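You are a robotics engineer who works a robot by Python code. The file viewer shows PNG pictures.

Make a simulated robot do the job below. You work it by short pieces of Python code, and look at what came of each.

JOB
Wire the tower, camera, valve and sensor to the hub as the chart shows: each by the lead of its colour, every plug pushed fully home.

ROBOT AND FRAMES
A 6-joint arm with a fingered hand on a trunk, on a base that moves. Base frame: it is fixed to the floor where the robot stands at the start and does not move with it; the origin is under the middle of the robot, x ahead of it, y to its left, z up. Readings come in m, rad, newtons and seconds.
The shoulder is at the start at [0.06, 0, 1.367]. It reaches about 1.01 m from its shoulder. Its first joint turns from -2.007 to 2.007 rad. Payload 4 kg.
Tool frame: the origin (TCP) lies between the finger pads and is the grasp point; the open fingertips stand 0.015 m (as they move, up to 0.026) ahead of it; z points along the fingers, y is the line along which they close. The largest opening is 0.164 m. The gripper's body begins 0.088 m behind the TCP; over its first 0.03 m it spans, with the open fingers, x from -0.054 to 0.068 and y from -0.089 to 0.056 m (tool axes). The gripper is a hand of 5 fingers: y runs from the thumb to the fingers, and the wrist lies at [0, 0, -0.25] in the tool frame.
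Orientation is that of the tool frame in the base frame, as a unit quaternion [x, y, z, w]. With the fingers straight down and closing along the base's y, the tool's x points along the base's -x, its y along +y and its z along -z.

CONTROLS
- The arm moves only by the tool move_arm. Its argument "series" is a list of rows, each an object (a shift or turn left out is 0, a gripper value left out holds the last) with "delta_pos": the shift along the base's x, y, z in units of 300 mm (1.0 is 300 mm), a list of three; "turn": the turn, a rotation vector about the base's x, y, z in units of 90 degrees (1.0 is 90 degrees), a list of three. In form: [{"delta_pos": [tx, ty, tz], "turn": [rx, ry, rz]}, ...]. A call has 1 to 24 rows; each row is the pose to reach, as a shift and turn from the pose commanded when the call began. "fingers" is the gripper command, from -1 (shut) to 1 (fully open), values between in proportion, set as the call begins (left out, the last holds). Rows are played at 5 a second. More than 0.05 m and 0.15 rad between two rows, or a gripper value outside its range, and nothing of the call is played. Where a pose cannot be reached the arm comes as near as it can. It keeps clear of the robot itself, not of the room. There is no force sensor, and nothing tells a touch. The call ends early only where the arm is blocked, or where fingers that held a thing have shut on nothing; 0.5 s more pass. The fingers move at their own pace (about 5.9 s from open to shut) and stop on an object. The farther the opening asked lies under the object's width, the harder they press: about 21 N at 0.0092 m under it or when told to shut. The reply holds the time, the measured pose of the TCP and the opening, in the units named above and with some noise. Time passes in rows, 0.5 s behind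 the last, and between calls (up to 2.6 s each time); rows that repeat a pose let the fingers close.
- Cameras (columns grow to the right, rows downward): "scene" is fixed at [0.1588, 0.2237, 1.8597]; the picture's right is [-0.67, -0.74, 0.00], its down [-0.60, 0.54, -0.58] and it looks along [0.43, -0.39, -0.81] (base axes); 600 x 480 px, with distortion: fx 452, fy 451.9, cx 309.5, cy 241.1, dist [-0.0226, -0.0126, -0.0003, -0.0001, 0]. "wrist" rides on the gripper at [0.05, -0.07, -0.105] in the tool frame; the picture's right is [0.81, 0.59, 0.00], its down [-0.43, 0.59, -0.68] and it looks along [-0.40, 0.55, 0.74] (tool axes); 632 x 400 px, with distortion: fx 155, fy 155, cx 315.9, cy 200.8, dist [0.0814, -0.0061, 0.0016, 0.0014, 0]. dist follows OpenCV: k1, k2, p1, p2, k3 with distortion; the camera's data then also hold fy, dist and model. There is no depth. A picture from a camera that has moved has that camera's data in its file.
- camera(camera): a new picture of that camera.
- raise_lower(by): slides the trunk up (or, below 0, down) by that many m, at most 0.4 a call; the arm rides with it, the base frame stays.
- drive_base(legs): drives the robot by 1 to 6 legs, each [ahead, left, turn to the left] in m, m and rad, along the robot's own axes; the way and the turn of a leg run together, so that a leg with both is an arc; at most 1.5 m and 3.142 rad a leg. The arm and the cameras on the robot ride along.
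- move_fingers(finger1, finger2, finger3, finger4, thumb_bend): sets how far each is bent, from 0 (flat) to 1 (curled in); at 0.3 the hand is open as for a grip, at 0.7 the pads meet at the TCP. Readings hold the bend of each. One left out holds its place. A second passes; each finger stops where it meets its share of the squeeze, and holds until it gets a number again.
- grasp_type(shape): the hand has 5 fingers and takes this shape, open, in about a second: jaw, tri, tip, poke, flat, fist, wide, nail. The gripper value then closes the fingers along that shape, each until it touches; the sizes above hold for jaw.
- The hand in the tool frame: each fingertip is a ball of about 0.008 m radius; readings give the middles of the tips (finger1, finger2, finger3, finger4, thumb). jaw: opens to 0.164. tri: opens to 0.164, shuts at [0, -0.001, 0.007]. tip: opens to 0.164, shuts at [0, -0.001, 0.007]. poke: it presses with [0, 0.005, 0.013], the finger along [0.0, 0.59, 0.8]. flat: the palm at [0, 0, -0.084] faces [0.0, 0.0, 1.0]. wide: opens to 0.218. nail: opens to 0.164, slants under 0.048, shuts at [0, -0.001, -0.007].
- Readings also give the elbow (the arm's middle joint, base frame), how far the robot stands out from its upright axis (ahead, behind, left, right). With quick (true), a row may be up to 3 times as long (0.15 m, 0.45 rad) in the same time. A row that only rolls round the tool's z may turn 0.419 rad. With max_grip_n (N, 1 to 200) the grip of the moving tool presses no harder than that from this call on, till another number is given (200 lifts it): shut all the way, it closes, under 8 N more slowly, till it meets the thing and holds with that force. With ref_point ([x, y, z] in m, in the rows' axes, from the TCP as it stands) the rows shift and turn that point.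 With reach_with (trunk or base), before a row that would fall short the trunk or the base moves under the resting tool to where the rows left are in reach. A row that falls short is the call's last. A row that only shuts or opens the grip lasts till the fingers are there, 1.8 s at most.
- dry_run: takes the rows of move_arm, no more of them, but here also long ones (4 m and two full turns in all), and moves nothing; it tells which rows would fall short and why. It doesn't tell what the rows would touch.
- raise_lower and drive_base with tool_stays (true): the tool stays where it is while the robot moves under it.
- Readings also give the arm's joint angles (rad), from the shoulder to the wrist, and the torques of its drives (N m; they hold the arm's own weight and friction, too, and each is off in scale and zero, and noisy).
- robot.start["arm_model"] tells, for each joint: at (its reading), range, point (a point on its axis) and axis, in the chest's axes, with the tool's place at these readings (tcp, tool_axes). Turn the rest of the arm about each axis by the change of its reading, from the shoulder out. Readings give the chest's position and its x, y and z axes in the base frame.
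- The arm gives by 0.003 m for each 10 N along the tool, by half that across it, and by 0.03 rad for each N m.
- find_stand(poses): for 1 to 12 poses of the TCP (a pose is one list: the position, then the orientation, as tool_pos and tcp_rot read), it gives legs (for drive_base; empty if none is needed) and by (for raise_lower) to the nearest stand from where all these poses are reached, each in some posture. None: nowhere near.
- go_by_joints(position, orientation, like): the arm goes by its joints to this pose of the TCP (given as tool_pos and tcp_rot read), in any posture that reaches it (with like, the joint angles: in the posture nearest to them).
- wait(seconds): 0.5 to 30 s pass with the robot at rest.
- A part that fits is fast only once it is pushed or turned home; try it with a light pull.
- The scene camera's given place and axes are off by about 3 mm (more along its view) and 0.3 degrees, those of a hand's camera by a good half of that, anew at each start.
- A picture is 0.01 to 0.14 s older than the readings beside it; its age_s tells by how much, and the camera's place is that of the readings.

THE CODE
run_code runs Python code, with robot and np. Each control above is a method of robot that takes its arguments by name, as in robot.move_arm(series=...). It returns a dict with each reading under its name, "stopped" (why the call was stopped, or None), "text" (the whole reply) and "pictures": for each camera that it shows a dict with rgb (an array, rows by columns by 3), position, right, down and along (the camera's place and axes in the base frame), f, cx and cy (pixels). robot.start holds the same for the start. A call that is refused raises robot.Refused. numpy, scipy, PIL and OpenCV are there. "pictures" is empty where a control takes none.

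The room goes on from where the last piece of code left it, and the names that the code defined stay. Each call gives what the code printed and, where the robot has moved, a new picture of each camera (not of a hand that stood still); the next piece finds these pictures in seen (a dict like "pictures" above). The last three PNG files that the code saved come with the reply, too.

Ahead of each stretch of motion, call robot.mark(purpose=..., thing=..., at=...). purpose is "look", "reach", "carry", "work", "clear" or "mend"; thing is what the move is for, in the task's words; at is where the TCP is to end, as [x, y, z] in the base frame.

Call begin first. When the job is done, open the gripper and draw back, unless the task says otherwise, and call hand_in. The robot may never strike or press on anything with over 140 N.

Request:
begin()

```text
The code runs in /workdir/runs/start0.
time: 0.0
tool_pos: [0.2849, -0.3882, 1.214]
tcp_rot: [0.0, 1.0, -0.001, 0.0]
gripper_width: 0.1642
shape: jaw
bend: [0.3, 0.3, 0.3, 0.3, 0.3]
fingertips: [[0.0848, -0.0285, 0.0076], [0.0531, 0.0733, 0.0072], [-0.0534, 0.0735, 0.0068], [-0.085, -0.0278, 0.0077], [-0.0002, -0.0897, 0.0067]]
joint angles: [1.047, 0.23, 0.0, 2.059, 0.0, 0.852, -2.618]
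joint torques: [-0.19, -15.62, -0.06, -9.09, 0.07, -0.07, 0.02]
elbow: [0.1209, -0.1029, 1.7007]
trunk travel left (down, up): [-0.895, 0.095]
robot x, y, heading: [0.0003, -0.0034, 0.001]
stands out: [0.381, 0.308, 0.308, 0.487]
chest position: [-0.0003, -0.0, 1.3662]
chest axes: [[1.0, 0.0, -0.0004], [0.0, 1.0, 0.0004], [0.0004, -0.0004, 1.0]]
at 0 s; pictures: scene, wrist
```

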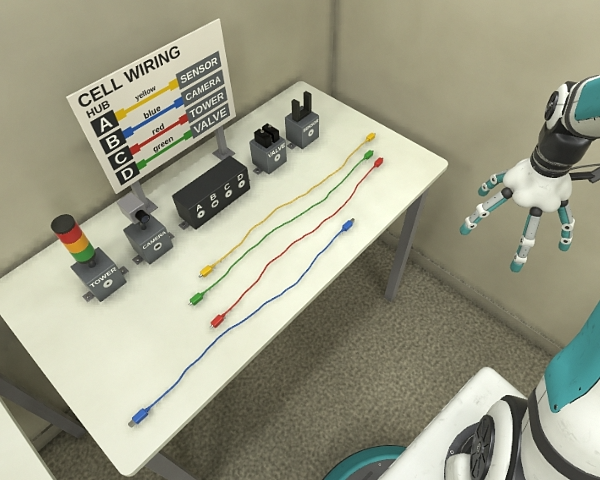

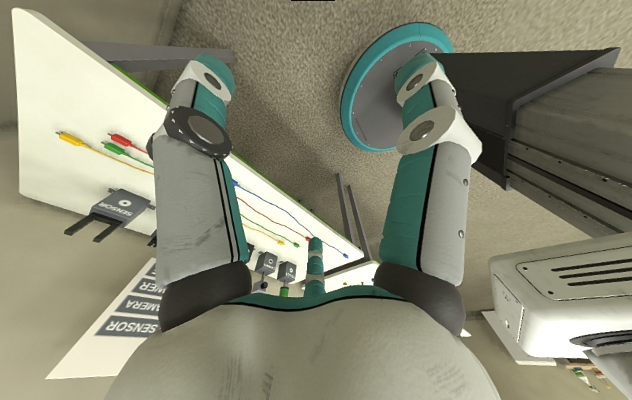

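```python
from PIL import Image
import cv2, json
s=robot.start
print(s.keys())
for k,v in s.items():
    if k not in('pictures','text'): print(k,v)
for c,p in s['pictures'].items():
    print(c,{k:v for k,v in p.items() if k!='rgb'})
im=s['pictures']['scene']['rgb']
Image.fromarray(im).resize((1800,1440),Image.LANCZOS).save('a.png')
Image.fromarray(s['pictures']['wrist']['rgb']).resize((1896,1200),Image.LANCZOS).save('b.png')
```

```text
dict_keys(['stopped', 'text', 'time', 'tool_pos', 'tcp_rot', 'gripper_width', 'shape', 'bend', 'fingertips', 'joint angles', 'joint torques', 'elbow', 'trunk travel left (down, up)', 'robot x, y, heading', 'stands out', 'chest position', 'chest axes', 'pictures', 'arm_model'])
stopped None
time 0.0
tool_pos [0.2849, -0.3882, 1.214]
tcp_rot [0.0, 1.0, -0.001, 0.0]
gripper_width 0.1642
shape jaw
bend [0.3, 0.3, 0.3, 0.3, 0.3]
fingertips [[0.0848, -0.0285, 0.0076], [0.0531, 0.0733, 0.0072], [-0.0534, 0.0735, 0.0068], [-0.085, -0.0278, 0.0077], [-0.0002, -0.0897, 0.0067]]
joint angles [1.047, 0.23, 0.0, 2.059, 0.0, 0.852, -2.618]
joint torques [-0.19, -15.62, -0.06, -9.09, 0.07, -0.07, 0.02]
elbow [0.1209, -0.1029, 1.7007]
trunk travel left (down, up) [-0.895, 0.095]
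robot x, y, heading [0.0003, -0.0034, 0.001]
stands out [0.381, 0.308, 0.308, 0.487]
chest position [-0.0003, -0.0, 1.3662]
chest axes [[1.0, 0.0, -0.0004], [0.0, 1.0, 0.0004], [0.0004, -0.0004, 1.0]]
arm_model {'at': [1.04667, 0.23038, 0.0, 2.05984, -0.00017, 0.85137, -2.61747], 'range': [[-1.95477, 1.95477], [-0.31416, 2.70526], [0.0, 0.0], [0.03491, 2.56563], [-2.86234, 2.86234], [-1.41372, 1.41372], [-3.00197, 3.00197]], 'point': [[0.0595, 0.0006, -0.0996], [0.0594, 0.0006, 0.0004], [0.0715, -0.0203, 0.1034], [0.1186, -0.1018, 0.335], [0.1802, -0.2083, 0.2791], [0.2837, -0.3874, 0.0981], [0.2837, -0.3874, 0.0281]], 'axis': [[0.0004, -0.0004, -1.0], [0.8658, 0.5004, 0.0001], [0.0, 0.0, 0.0], [0.8658, 0.5004, 0.0001], [0.3767, -0.6515, -0.6586], [0.8657, 0.5005, 0.0001], [0.0004, -0.0005, -1.0]], 'slides': [False, False, False, False, False, False, False], 'tcp': [0.2838, -0.3875, -0.1519], 'tool_axes': [[-1.0, 0.0, -0.0004], [0.0, 1.0, -0.0005], [0.0004, -0.0005, -1.0]]}
scene {'position': array([0.1588, 0.2237, 1.8597]), 'right': array([-0.6707, -0.7417,  0.    ]), 'down': array([-0.6019,  0.5442, -0.5844]), 'along': array([ 0.4335, -0.392 , -0.8114]), 'f': 452.0, 'cx': 309.5, 'cy': 241.1, 'fy': 451.9, 'dist': array([-0.0226, -0.0126, -0.0003, -0.0001,  0.    ]), 'model': 'radial', 'age_s': 0.09}
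wrist {'position': array([ 0.2334, -0.457 ,  1.3171]), 'right': array([-0.809 ,  0.5878,  0.0011]), 'down': array([0.4326, 0.5942, 0.6779]), 'along': array([ 0.3978,  0.549 , -0.7351]), 'f': 155.0, 'cx': 315.9, 'cy': 200.8, 'fy': 155.0, 'dist': array([ 0.0814, -0.0061,  0.0016,  0.0014,  0.    ]), 'model': 'radial', 'age_s': 0.024}
at 0 s; pictures: a.png, b.png
```

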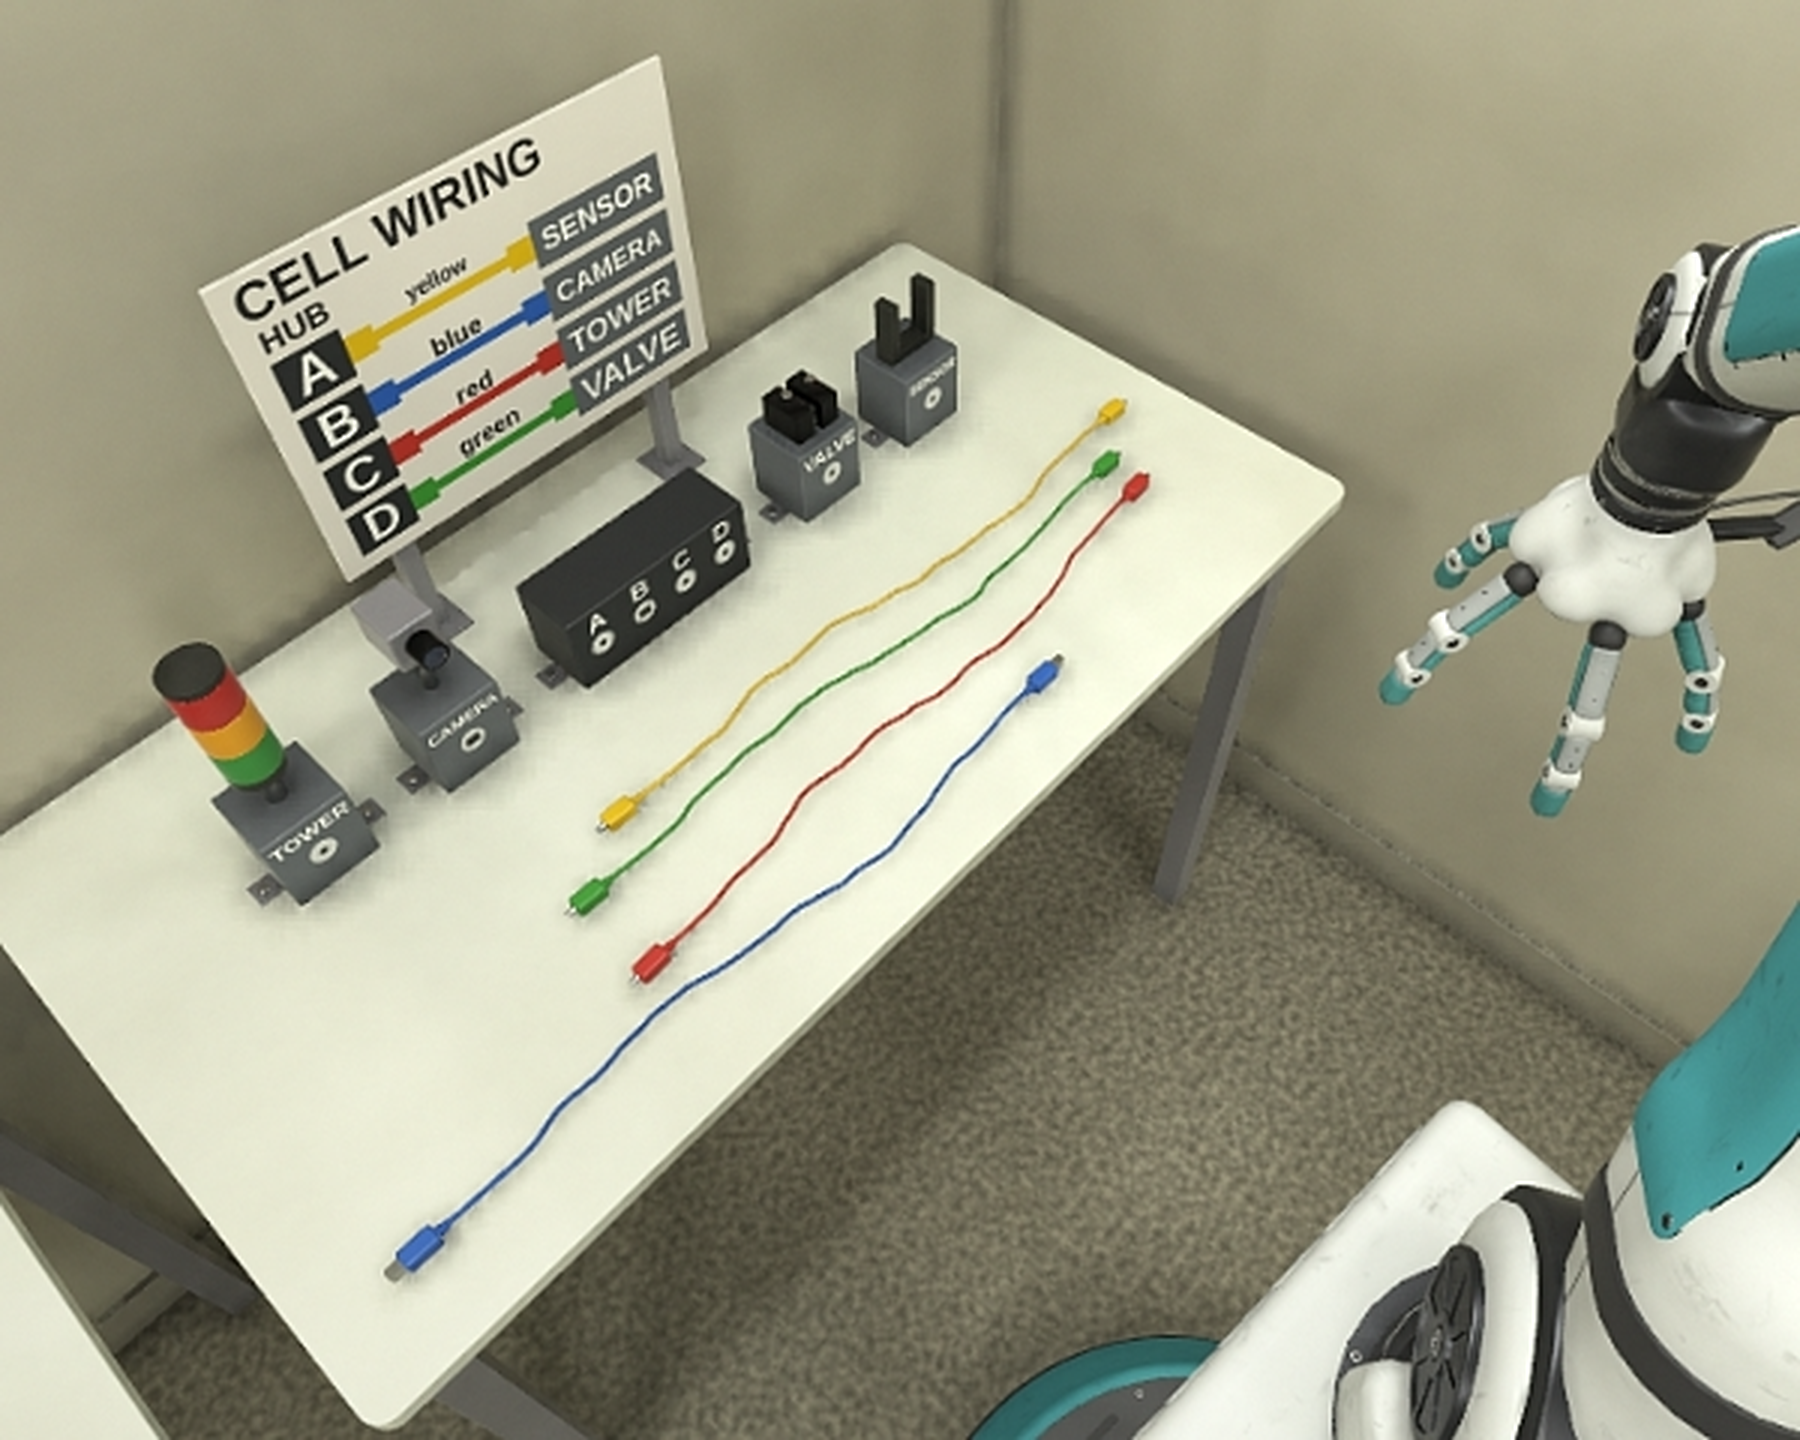

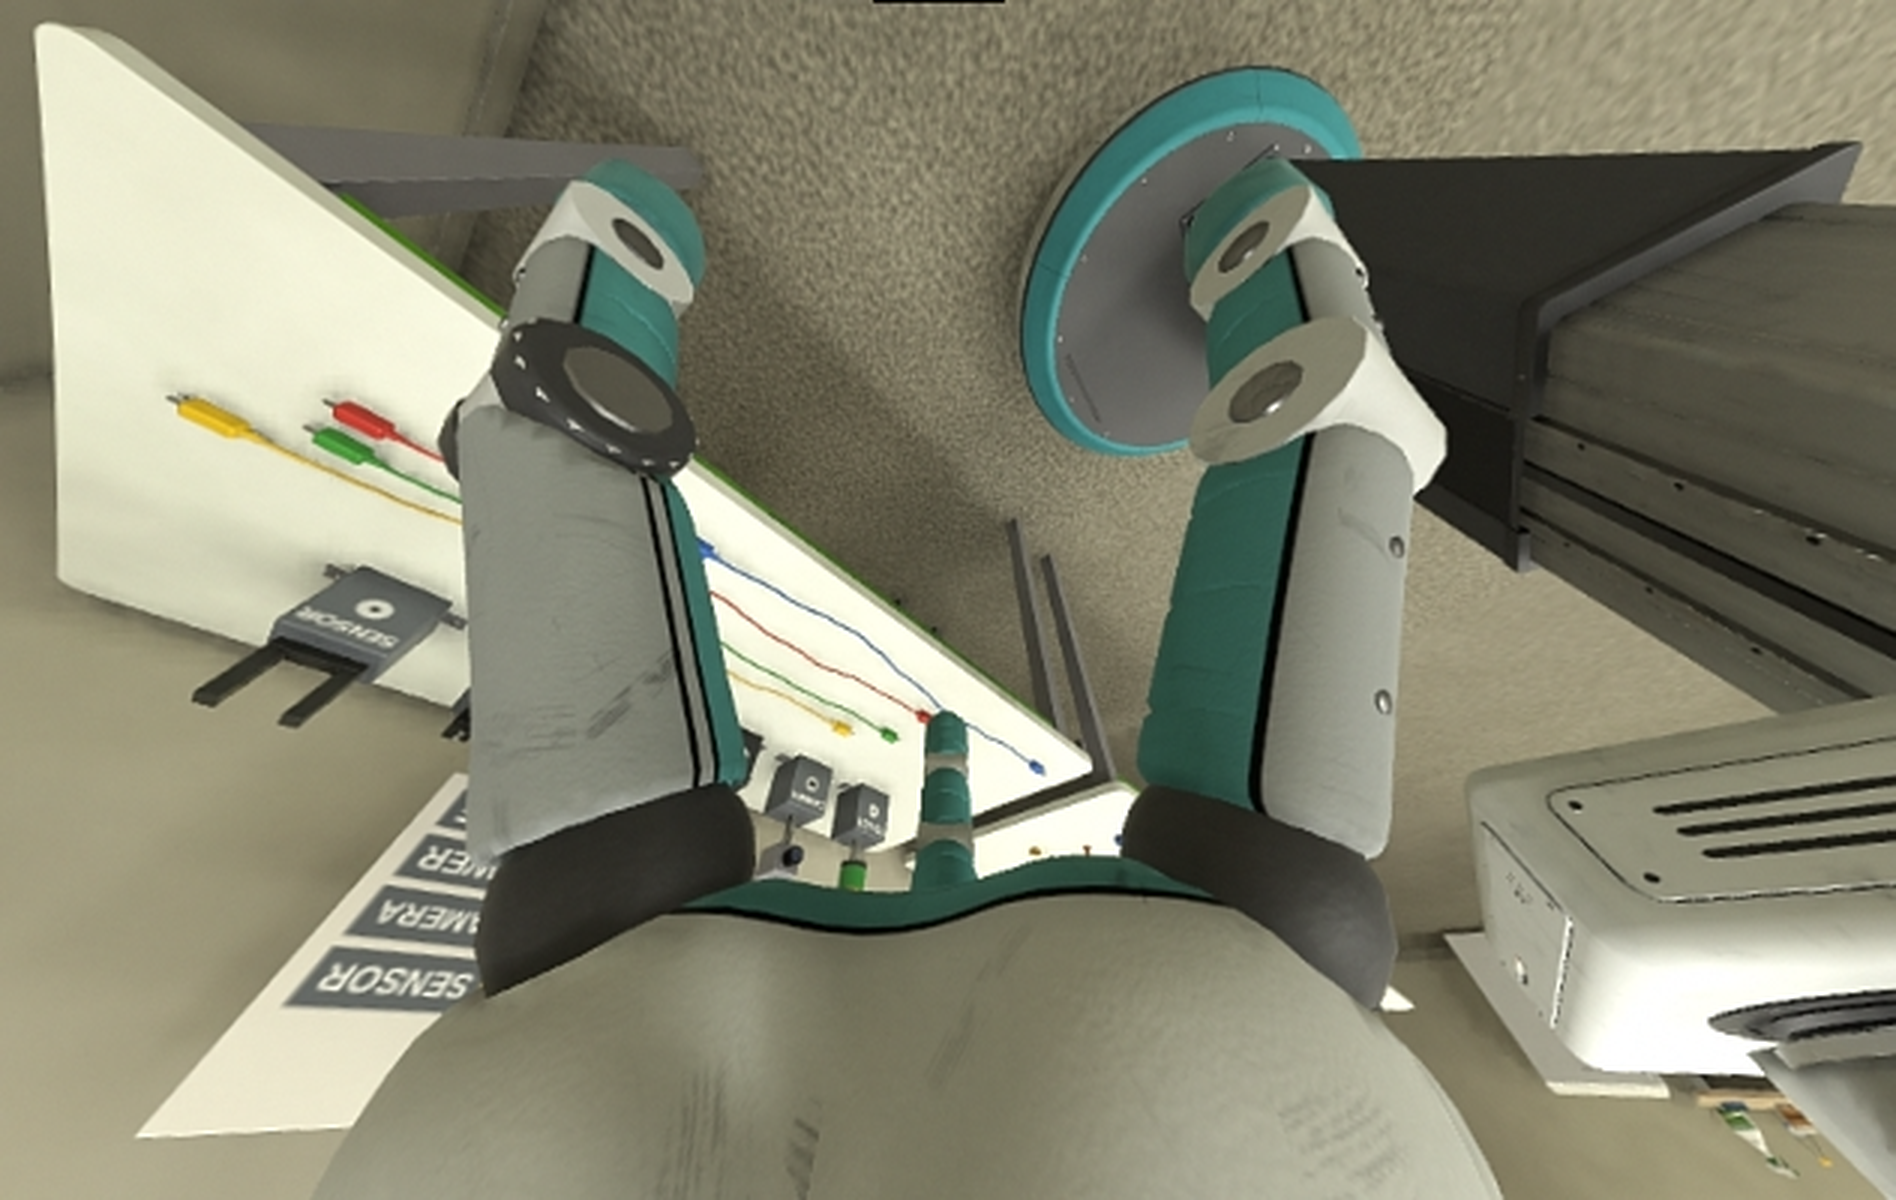

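```python
from scipy.spatial.transform import Rotation as Rot
from scipy.optimize import least_squares
np.set_printoptions(precision=4,suppress=True,linewidth=160)
def K(p): return np.array([[p['f'],0,p['cx']],[0,p['fy'],p['cy']],[0,0,1.]])
def Rc(p): return np.array([p['right'],p['down'],p['along']]).T
def ray(p,uv):
    uv=np.array(uv,float).reshape(-1,1,2)
    n=cv2.undistortPointsIter(uv,K(p),np.array(p['dist']),None,None,(3,100,1e-9)).reshape(-1,2)
    d=np.c_[n,np.ones(len(n))]@Rc(p).T
    d/=np.linalg.norm(d,axis=1)[:,None]
    return d[0] if len(d)==1 else d
def proj(p,X):
    X=np.array(X,float).reshape(-1,3)
    c=(X-p['position'])@Rc(p)
    uv,_=cv2.projectPoints(c,np.zeros(3),np.zeros(3),K(p),np.array(p['dist']))
    uv=uv.reshape(-1,2)
    return uv[0] if len(uv)==1 else uv
def onz(p,uv,z):
    d=ray(p,uv); o=np.array(p['position']); return o+d*(z-o[2])/d[2]
def tri(obs):
    A=np.zeros((3,3));b=np.zeros(3)
    for p,uv in obs:
        d=ray(p,uv);M=np.eye(3)-np.outer(d,d);A+=M;b+=M@p['position']
    X=np.linalg.solve(A,b)
    return X,[np.round(proj(p,X)-uv,2) for p,uv in obs]
def avg(cam,n=8):
    ps=[robot.camera(camera=cam) for i in range(n)]
    p=dict(ps[0]['pictures'][cam])
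    p['rgb']=np.mean([q['pictures'][cam]['rgb'].astype(float) for q in ps],0)
    for k in('position','right','down','along'): p[k]=np.mean([q['pictures'][cam][k] for q in ps],0)
    p['all']=ps
    return p
from PIL import ImageDraw
def crop(p,box,sc,name=None,marks=(),grid=10,gamma=1):
    x0,y0,x1,y1=[int(v) for v in box]
    a=np.clip(255*(np.clip(p['rgb'],0,255)/255.)**gamma,0,255).astype(np.uint8)
    im=Image.fromarray(a).crop((x0,y0,x1,y1)).resize(((x1-x0)*sc,(y1-y0)*sc),Image.BICUBIC)
    d=ImageDraw.Draw(im)
    if grid:
        for x in range(-(-x0//grid)*grid,x1,grid):
            X=(x-x0+.5)*sc; d.line([X,0,X,8],fill=(255,0,255)); d.text((X+2,8),str(x),fill=(255,0,255))
        for y in range(-(-y0//grid)*grid,y1,grid):
            Y=(y-y0+.5)*sc; d.line([0,Y,8,Y],fill=(255,0,255)); d.text((10,Y-5),str(y),fill=(255,0,255))
    for m in marks:
        X=(m[0]-x0+.5)*sc;Y=(m[1]-y0+.5)*sc
        d.ellipse([X-2,Y-2,X+2,Y+2],fill=(255,0,255))
    if name: im.save(name)
    return im
r=robot.camera(camera='scene'); print(r.keys(), r.get('time'))
S0=avg('scene',16); W0=avg('wrist',16)
print([q.get('time') for q in S0['all']])
print(np.array([q['pictures']['wrist']['position'] for q in W0['all']]).std(0))
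crop(S0,(40,170,260,340),8,'a.png'); crop(S0,(220,70,440,250),8,'b.png'); crop(W0,(0,90,180,260),8,'c.png')
```

```text
dict_keys(['stopped', 'text', 'taken', 'pictures']) None
[None, None, None, None, None, None, None, None, None, None, None, None, None, None, None, None]
[0. 0. 0.]
at 0 s; pictures: a.png, b.png, c.png
```

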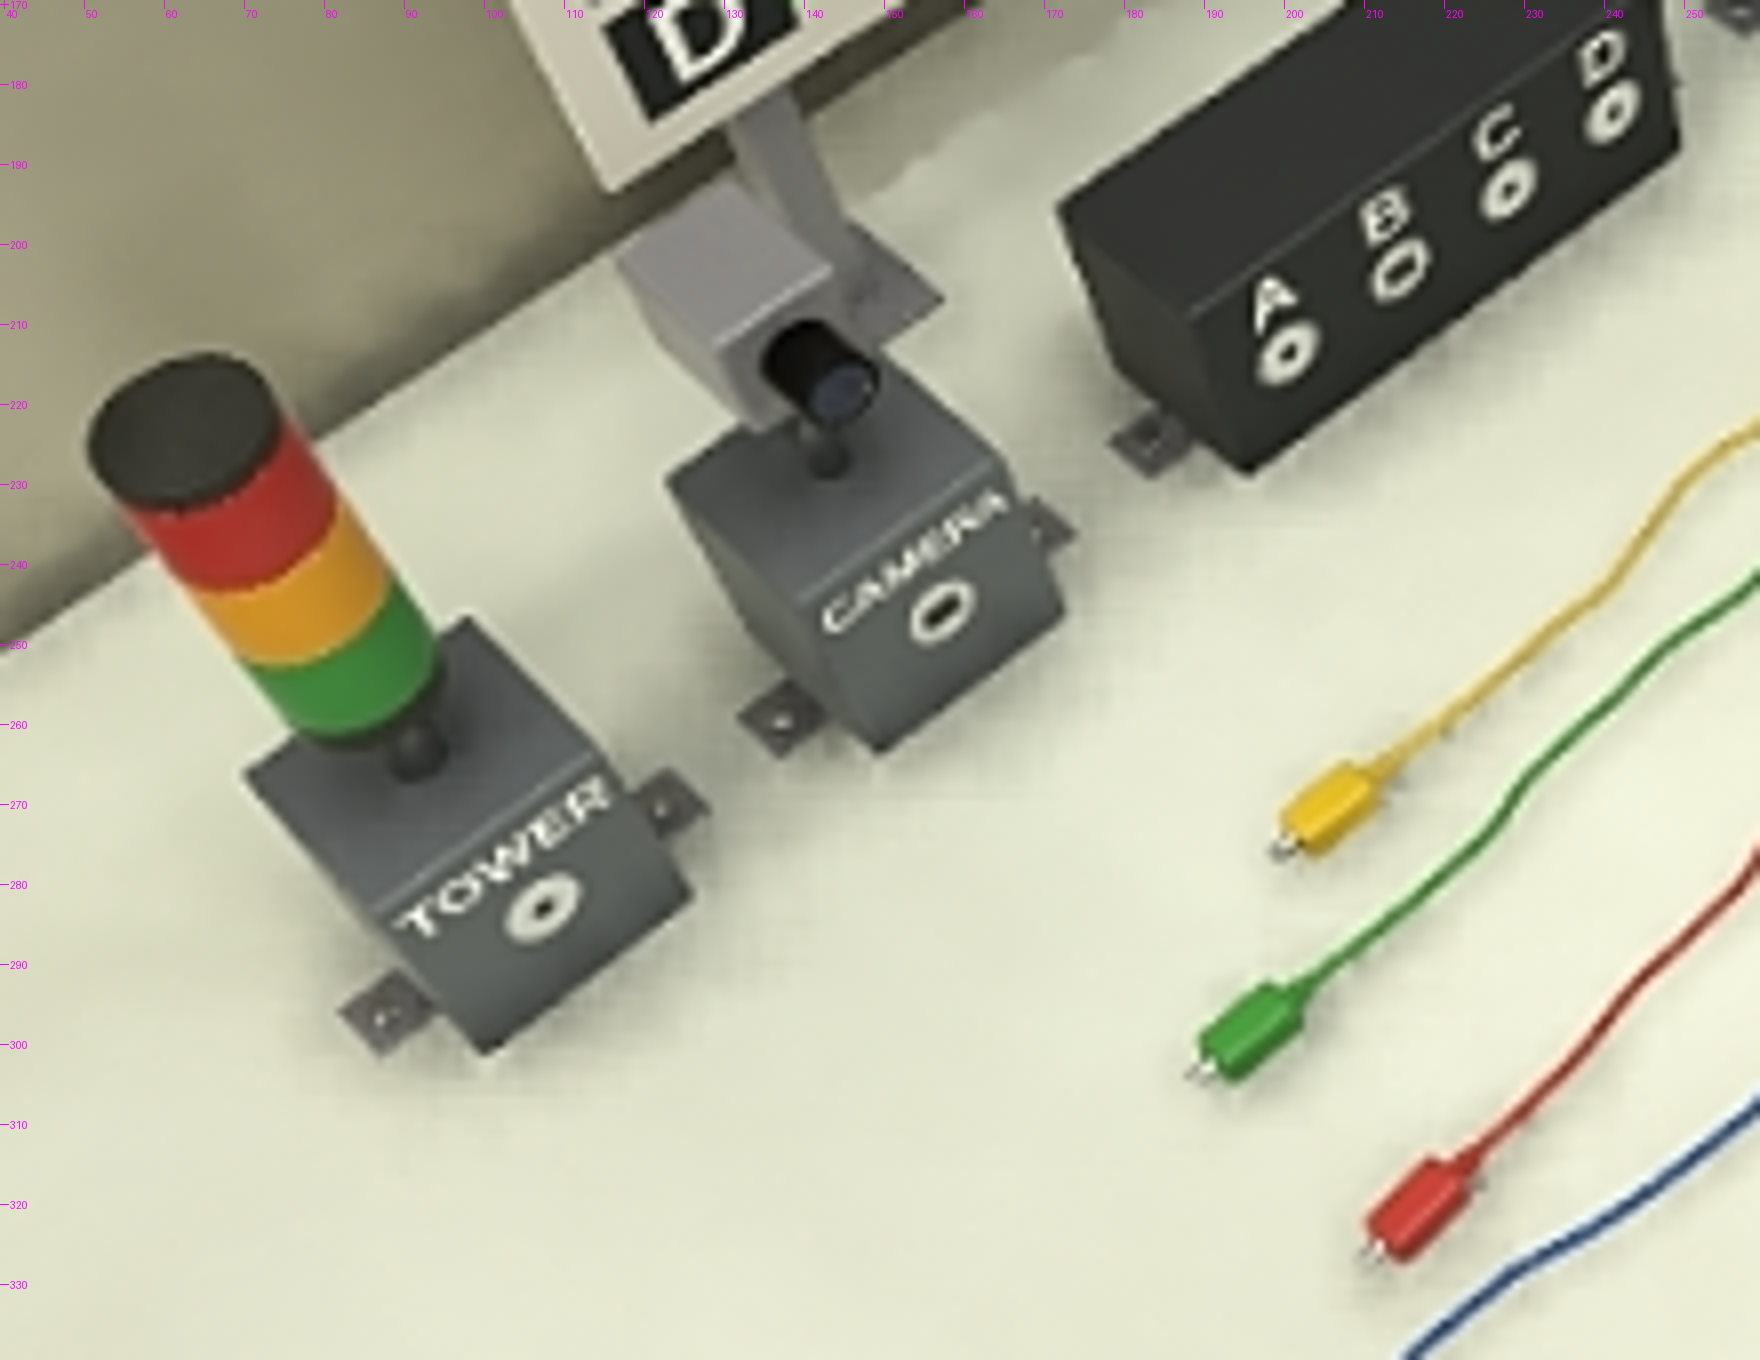

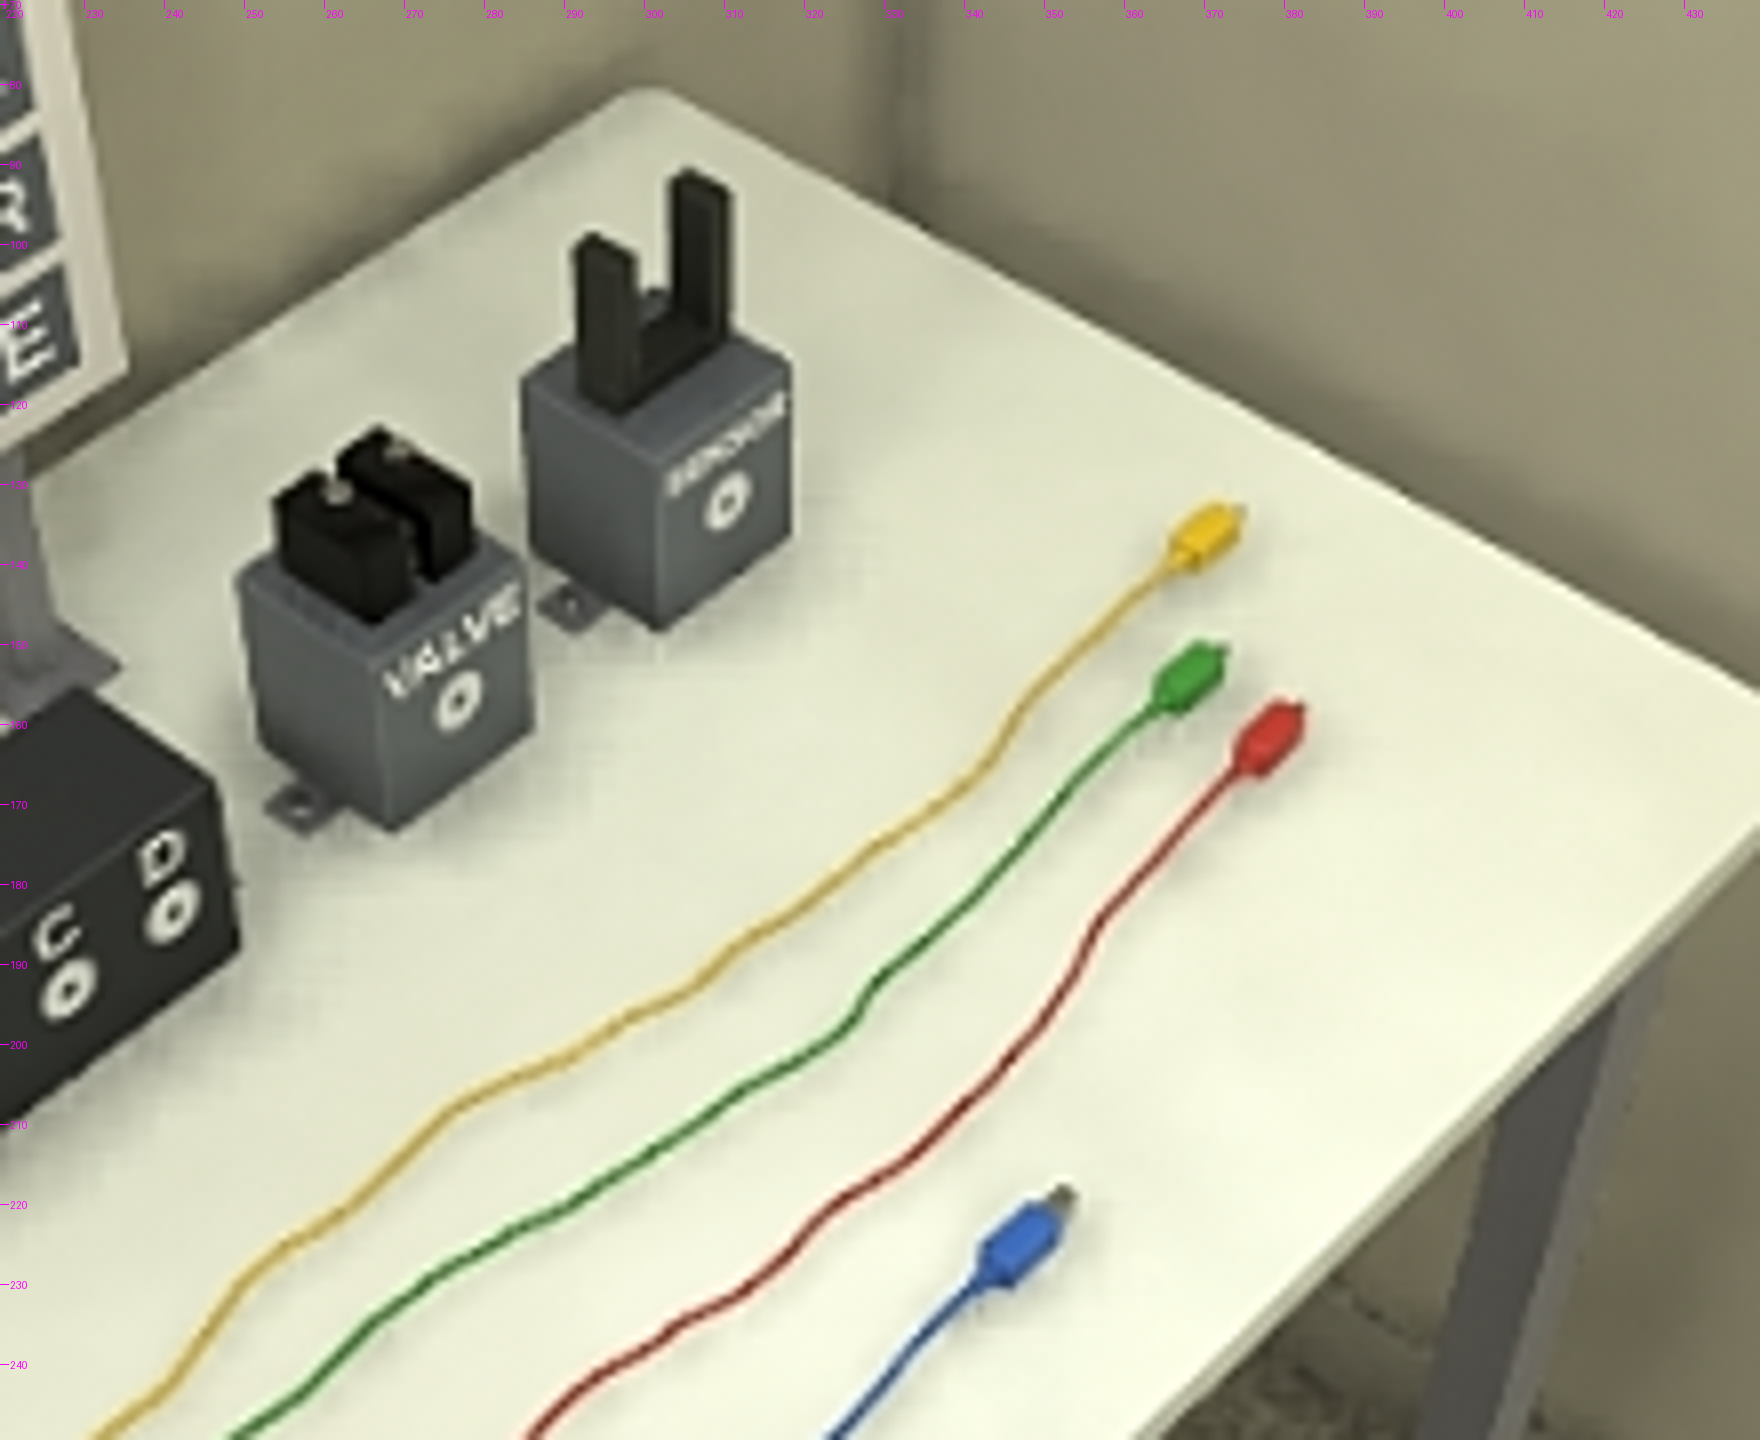

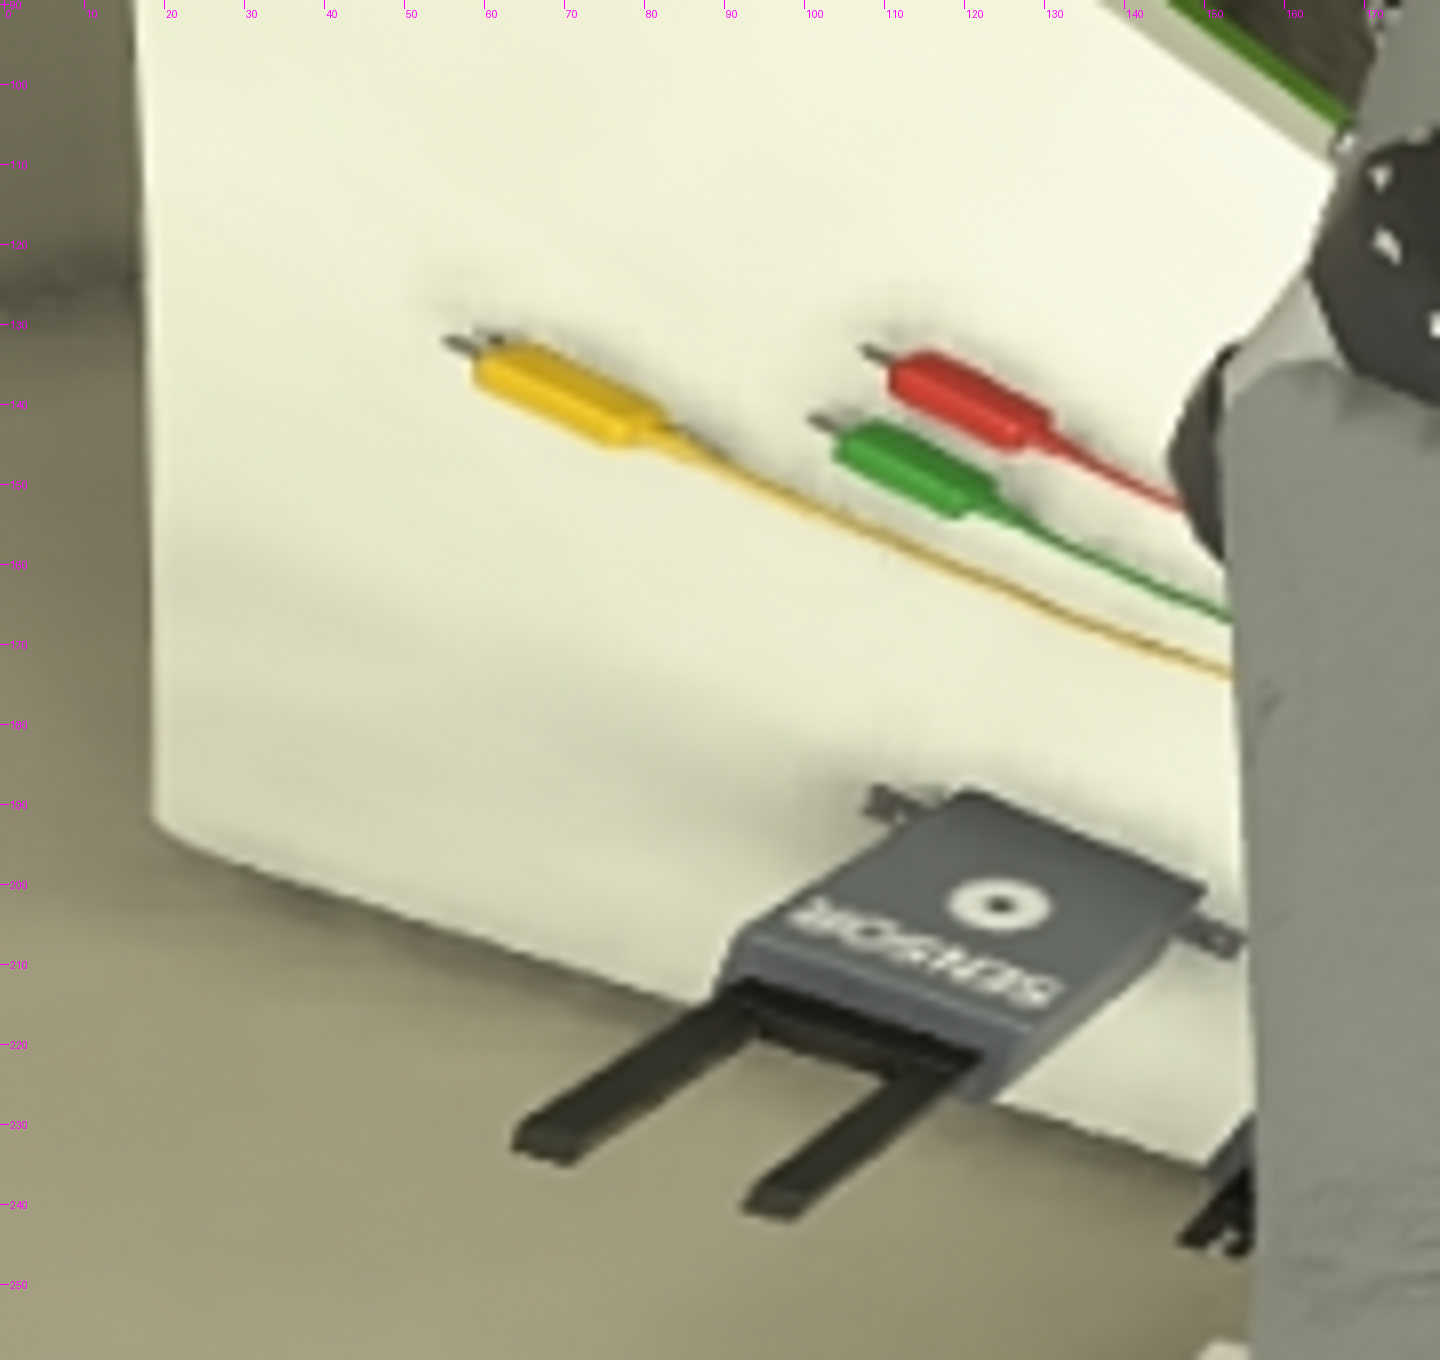

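```python
def px(box,sc,X,Y): return np.array([box[0]+X/sc-.5,box[1]+Y/sc-.5])
A=lambda X,Y:px((40,170),8,X,Y); B=lambda X,Y:px((220,70),8,X,Y); C=lambda X,Y:px((0,90),8,X,Y)
for n,a,b in [('sens sock',B(728,501),C(999,904)),('sens BL',B(660,633),C(1208,887)),('sens BR',B(794,533),C(966,788)),('sens TL',B(657,461),C(1032,1032)),('sens TR',B(794,362),C(738,934)),('yel',B(1205,537),C(567,394)),('grn',B(1189,678),C(915,468)),('red',B(1268,738),C(968,400))]:
    print(n,*tri([(S0,a),(W0,b)]))
crop(W0,(225,170,385,300),10,'a.png'); crop(S0,(90,380,200,480),10,'b.png')
print(S0['all'][0]['text'],S0['all'][0]['taken'])
print(np.abs(S0['all'][0]['pictures']['scene']['rgb'].astype(float)-S0['all'][1]['pictures']['scene']['rgb']).mean())
```

```text
sens sock [ 0.9787 -0.5216  0.9057] [array([-0.1 ,  0.53]), array([-0.86,  0.17])]
sens BL [ 0.9753 -0.4821  0.8629] [array([-0.06,  0.54]), array([-0.71,  0.17])]
sens BR [ 0.9803 -0.5592  0.8656] [array([-0.11,  0.67]), array([-1.1 ,  0.18])]
sens TL [ 0.9751 -0.4818  0.9503] [array([-0.11,  0.56]), array([-0.88,  0.22])]
sens TR [ 0.9819 -0.5587  0.9514] [array([-0.15,  0.59]), array([-1.18,  0.21])]
yel [ 0.8647 -0.6793  0.8693] [array([-0.11,  0.44]), array([-1.1 , -0.01])]
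grn [ 0.8122 -0.6146  0.8695] [array([-0.07,  0.47]), array([-0.93,  0.06])]
red [ 0.7688 -0.6133  0.8695] [array([-0.06,  0.46]), array([-0.89,  0.05])]
taken 
0.8278356481481481
at 0 s; pictures: a.png, b.png
```

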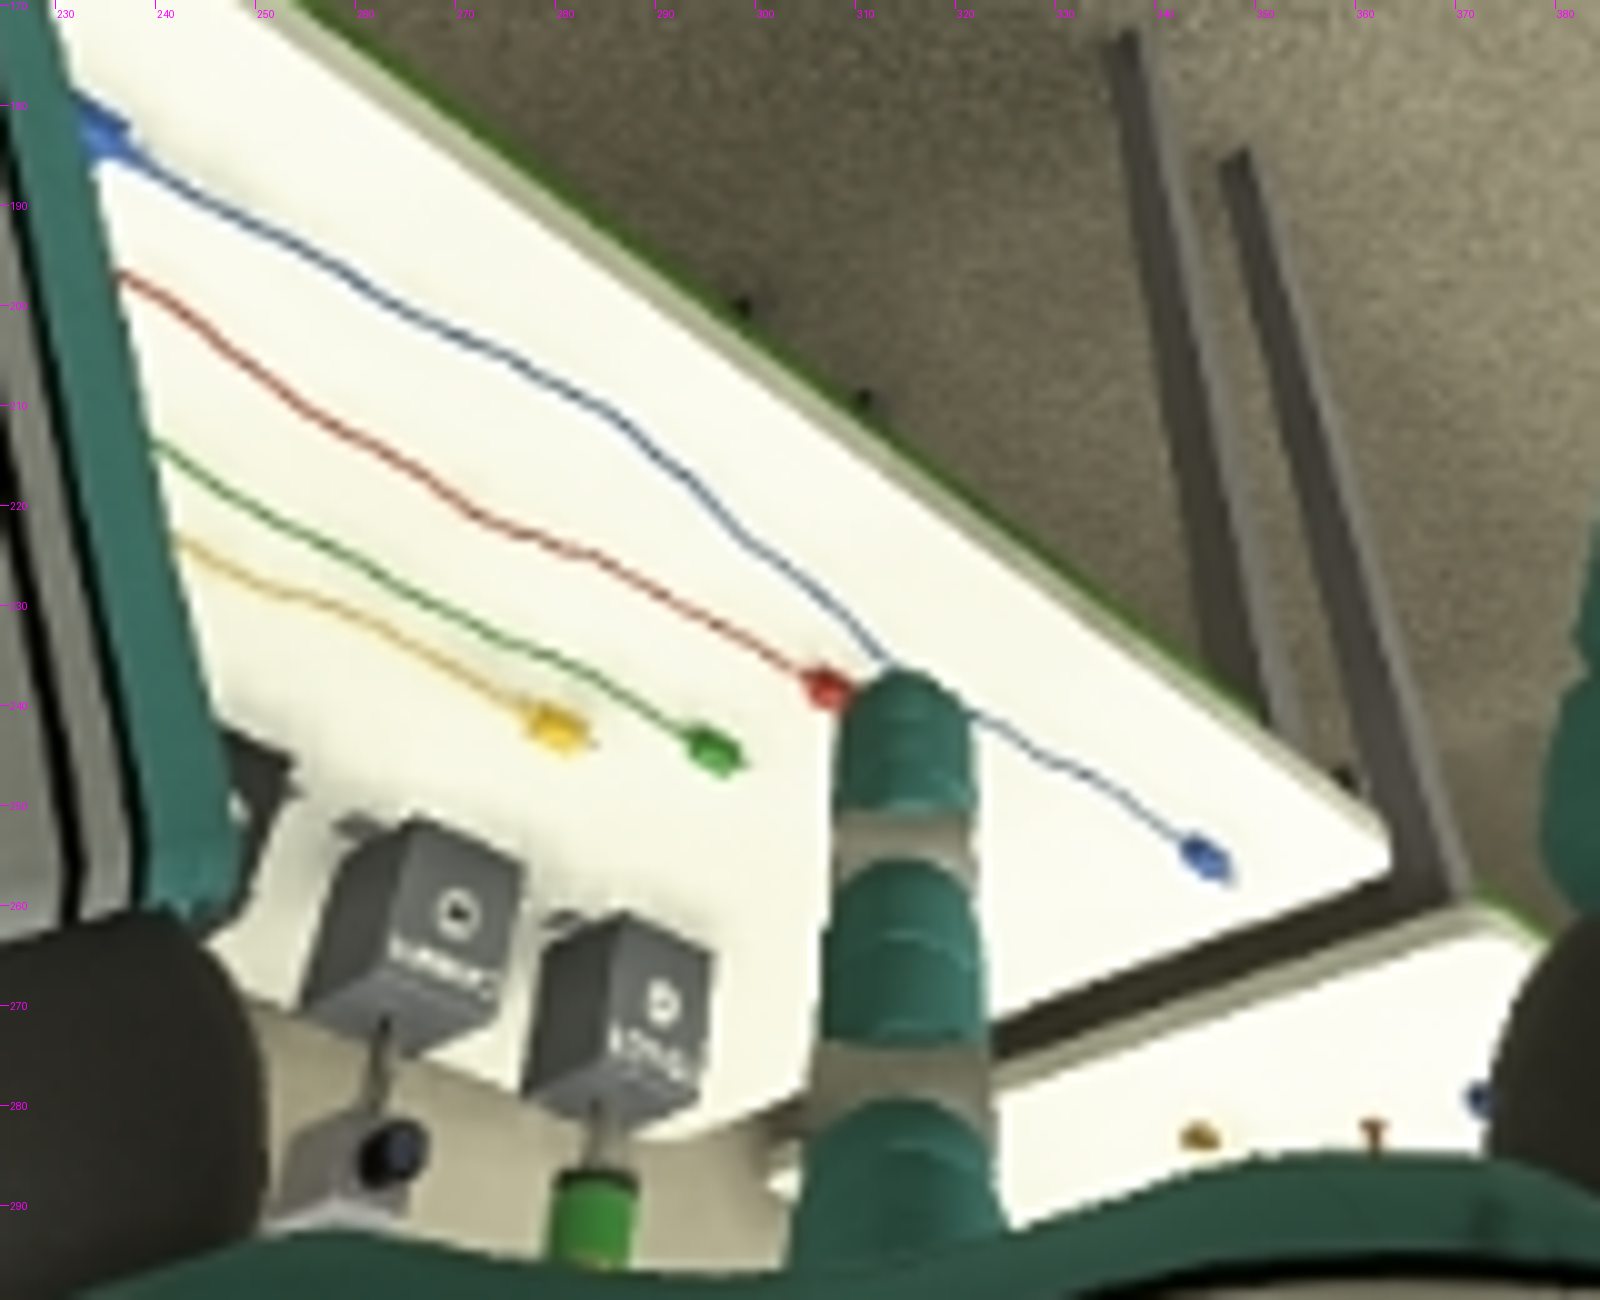

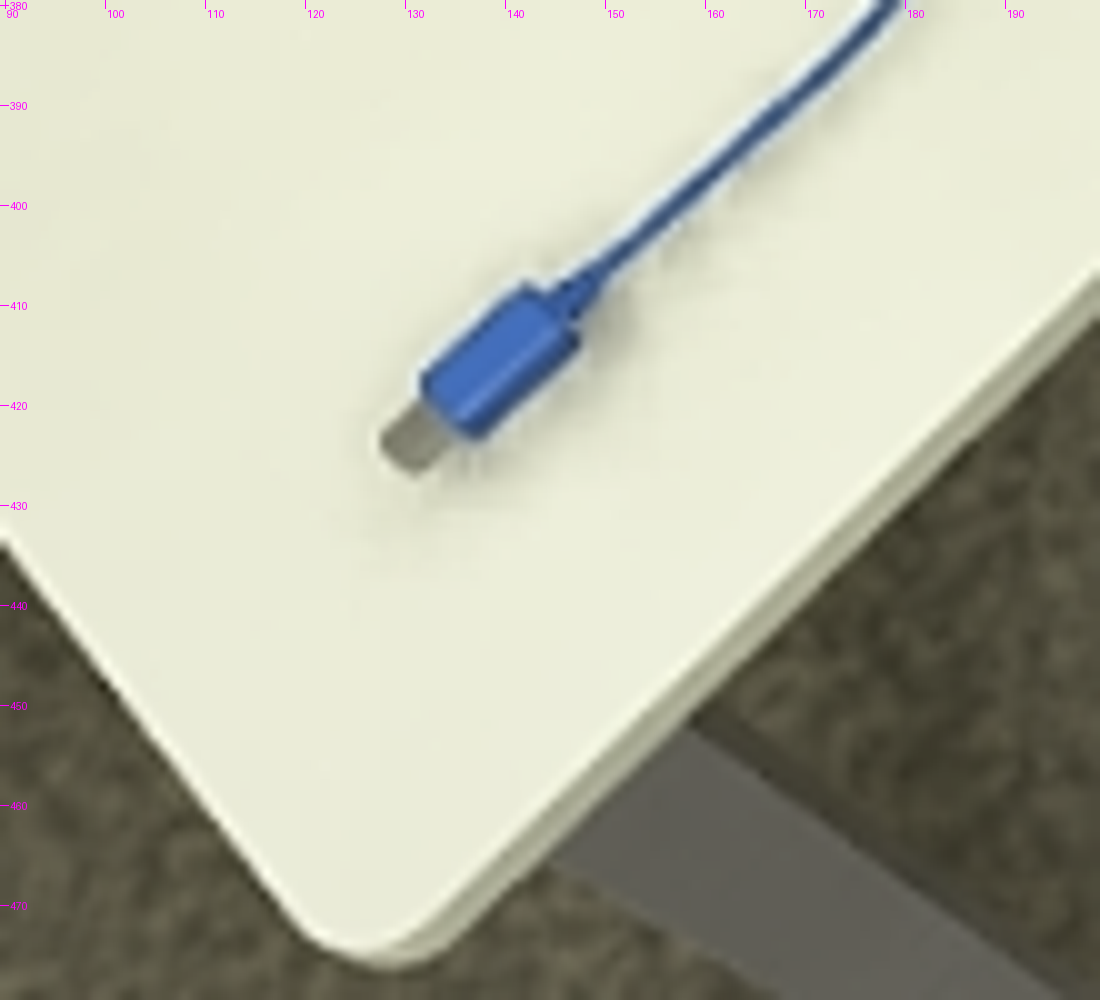

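```python
D=lambda X,Y:px((225,170),10,X,Y); E=lambda X,Y:px((90,380),10,X,Y)
for n,a,b in [('cam sock',A(942,611),D(457,912)),('tow sock',A(543,908),D(662,1002)),('yel',A(1330,809),D(557,727)),('grn',A(1251,1032),D(714,750)),('blue',E(499,362),D(1205,858)),('cam BL',A(879,755),D(524,866)),('cam BR',A(1067,612),D(421,815)),('tow BL',A(487,1058),D(714,954)),('tow BR',A(696,896),D(624,911)),('hub BL',A(1248,477),D(292,758))]:
    print(n,*tri([(S0,a),(W0,b)]))
def top(p,z,xr=(0.5,1.25),yr=(-0.85,0.5),res=0.0008,name='a.png',step=0.05,marks=()):
    xs=np.arange(xr[1],xr[0],-res); ys=np.arange(yr[1],yr[0],-res)
    Y,X=np.meshgrid(ys,xs); P=np.stack([X,Y,np.full_like(X,z)],-1).reshape(-1,3)
    uv=fproj(p,P).reshape(*X.shape,2).astype(np.float32)
    a=cv2.remap(np.asarray(p['rgb'],np.float32),uv[...,0],uv[...,1],cv2.INTER_CUBIC)
    im=Image.fromarray(np.clip(a,0,255).astype(np.uint8)); d=ImageDraw.Draw(im)
    for x in np.arange(np.ceil(xr[0]/step)*step,xr[1],step):
        v=(xr[1]-x)/res; d.line([0,v,10,v],fill=(255,0,255)); d.text((12,v-5),'%.3f'%x,fill=(255,0,255))
    for y in np.arange(np.ceil(yr[0]/step)*step,yr[1],step):
        u=(yr[1]-y)/res; d.line([u,0,u,10],fill=(255,0,255)); d.text((u-10,12),'%.3f'%y,fill=(255,0,255))
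    for m in marks:
        u=(yr[1]-m[1])/res;v=(xr[1]-m[0])/res; d.ellipse([u-2,v-2,u+2,v+2],fill=(255,0,255))
    if name: im.save(name)
    return im
def fproj(p,X):
    c=(np.asarray(X,float)-p['position'])@Rc(p)
    zc=np.maximum(c[...,2],1e-4)
    x=c[...,0]/zc;y=c[...,1]/zc;k1,k2,p1,p2,k3=p['dist'];r2=x*x+y*y
    f=1+k1*r2+k2*r2*r2
    u=p['f']*(x*f+2*p1*x*y+p2*(r2+2*x*x))+p['cx']; v=p['fy']*(y*f+p1*(r2+2*y*y)+2*p2*x*y)+p['cy']
    bad=(r2>(7 if k1>0 else 2))
    return np.stack([np.where(bad,-1e3,u),np.where(bad,-1e3,v)],-1)
ZT=0.863
top(S0,ZT)
for n,a in [('cam BL',A(879,755)),('cam BR',A(1067,612)),('tow BL',A(487,1058)),('tow BR',A(696,896)),('hub BL',A(1248,477)),('hub BR',A(1682,148)),('val BL',B(392,833)),('val BR',B(536,725)),('sen BL',B(660,633)),('sen BR',B(794,533))]: print(n,onz(S0,a,ZT))
for n,a in [('tow',A(543,908)),('cam',A(942,611)),('A',A(1288,353)),('B',A(1400,269)),('C',A(1508,189)),('D',A(1612,111)),('val',B(459,700)),('sen',B(728,501))]: print(n,onz(S0,a,0.9055))
```

```text
cam sock [0.9226 0.0652 0.9035] [array([0.03, 0.17]), array([-0.08,  0.04])]
tow sock [0.9079 0.2153 0.9035] [array([0.04, 0.16]), array([-0.06,  0.03])]
yel [0.7991 0.0067 0.8663] [array([0.06, 0.22]), array([-0.1 ,  0.06])]
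grn [0.7479 0.0714 0.8664] [array([0.05, 0.13]), array([-0.06,  0.03])]
blue [0.5919 0.3205 0.867 ] [array([0.02, 0.01]), array([-0.  , -0.01])]
cam BL [0.9207 0.1037 0.8612] [array([-0.03, -0.17]), array([ 0.07, -0.05])]
cam BR [0.9253 0.0277 0.8629] [array([0.08, 0.46]), array([-0.21,  0.13])]
tow BL [0.9045 0.2535 0.8611] [array([-0.05, -0.23]), array([ 0.08, -0.07])]
tow BR [0.9102 0.176  0.8633] [array([0.06, 0.22]), array([-0.08,  0.05])]
hub BL [ 0.9355 -0.0513  0.861 ] [array([-0.01, -0.07]), array([ 0.03, -0.03])]
cam BL [0.9189 0.1041 0.863 ]
cam BR [0.9268 0.027  0.863 ]
tow BL [0.9025 0.2536 0.863 ]
tow BR [0.9112 0.1758 0.863 ]
hub BL [ 0.9338 -0.0507  0.863 ]
hub BR [ 0.9546 -0.2566  0.863 ]
val BL [ 0.9631 -0.3351  0.863 ]
val BR [ 0.9707 -0.4136  0.863 ]
sen BL [ 0.9771 -0.484   0.863 ]
sen BR [ 0.9847 -0.5638  0.863 ]
tow [0.9069 0.2151 0.9055]
cam [0.9216 0.0653 0.9055]
A [ 0.9362 -0.0789  0.9055]
B [ 0.9415 -0.129   0.9055]
C [ 0.9464 -0.1787  0.9055]
D [ 0.9517 -0.2284  0.9055]
val [ 0.9656 -0.3736  0.9055]
sen [ 0.9806 -0.5237  0.9055]
at 0 s; pictures: a.png
```

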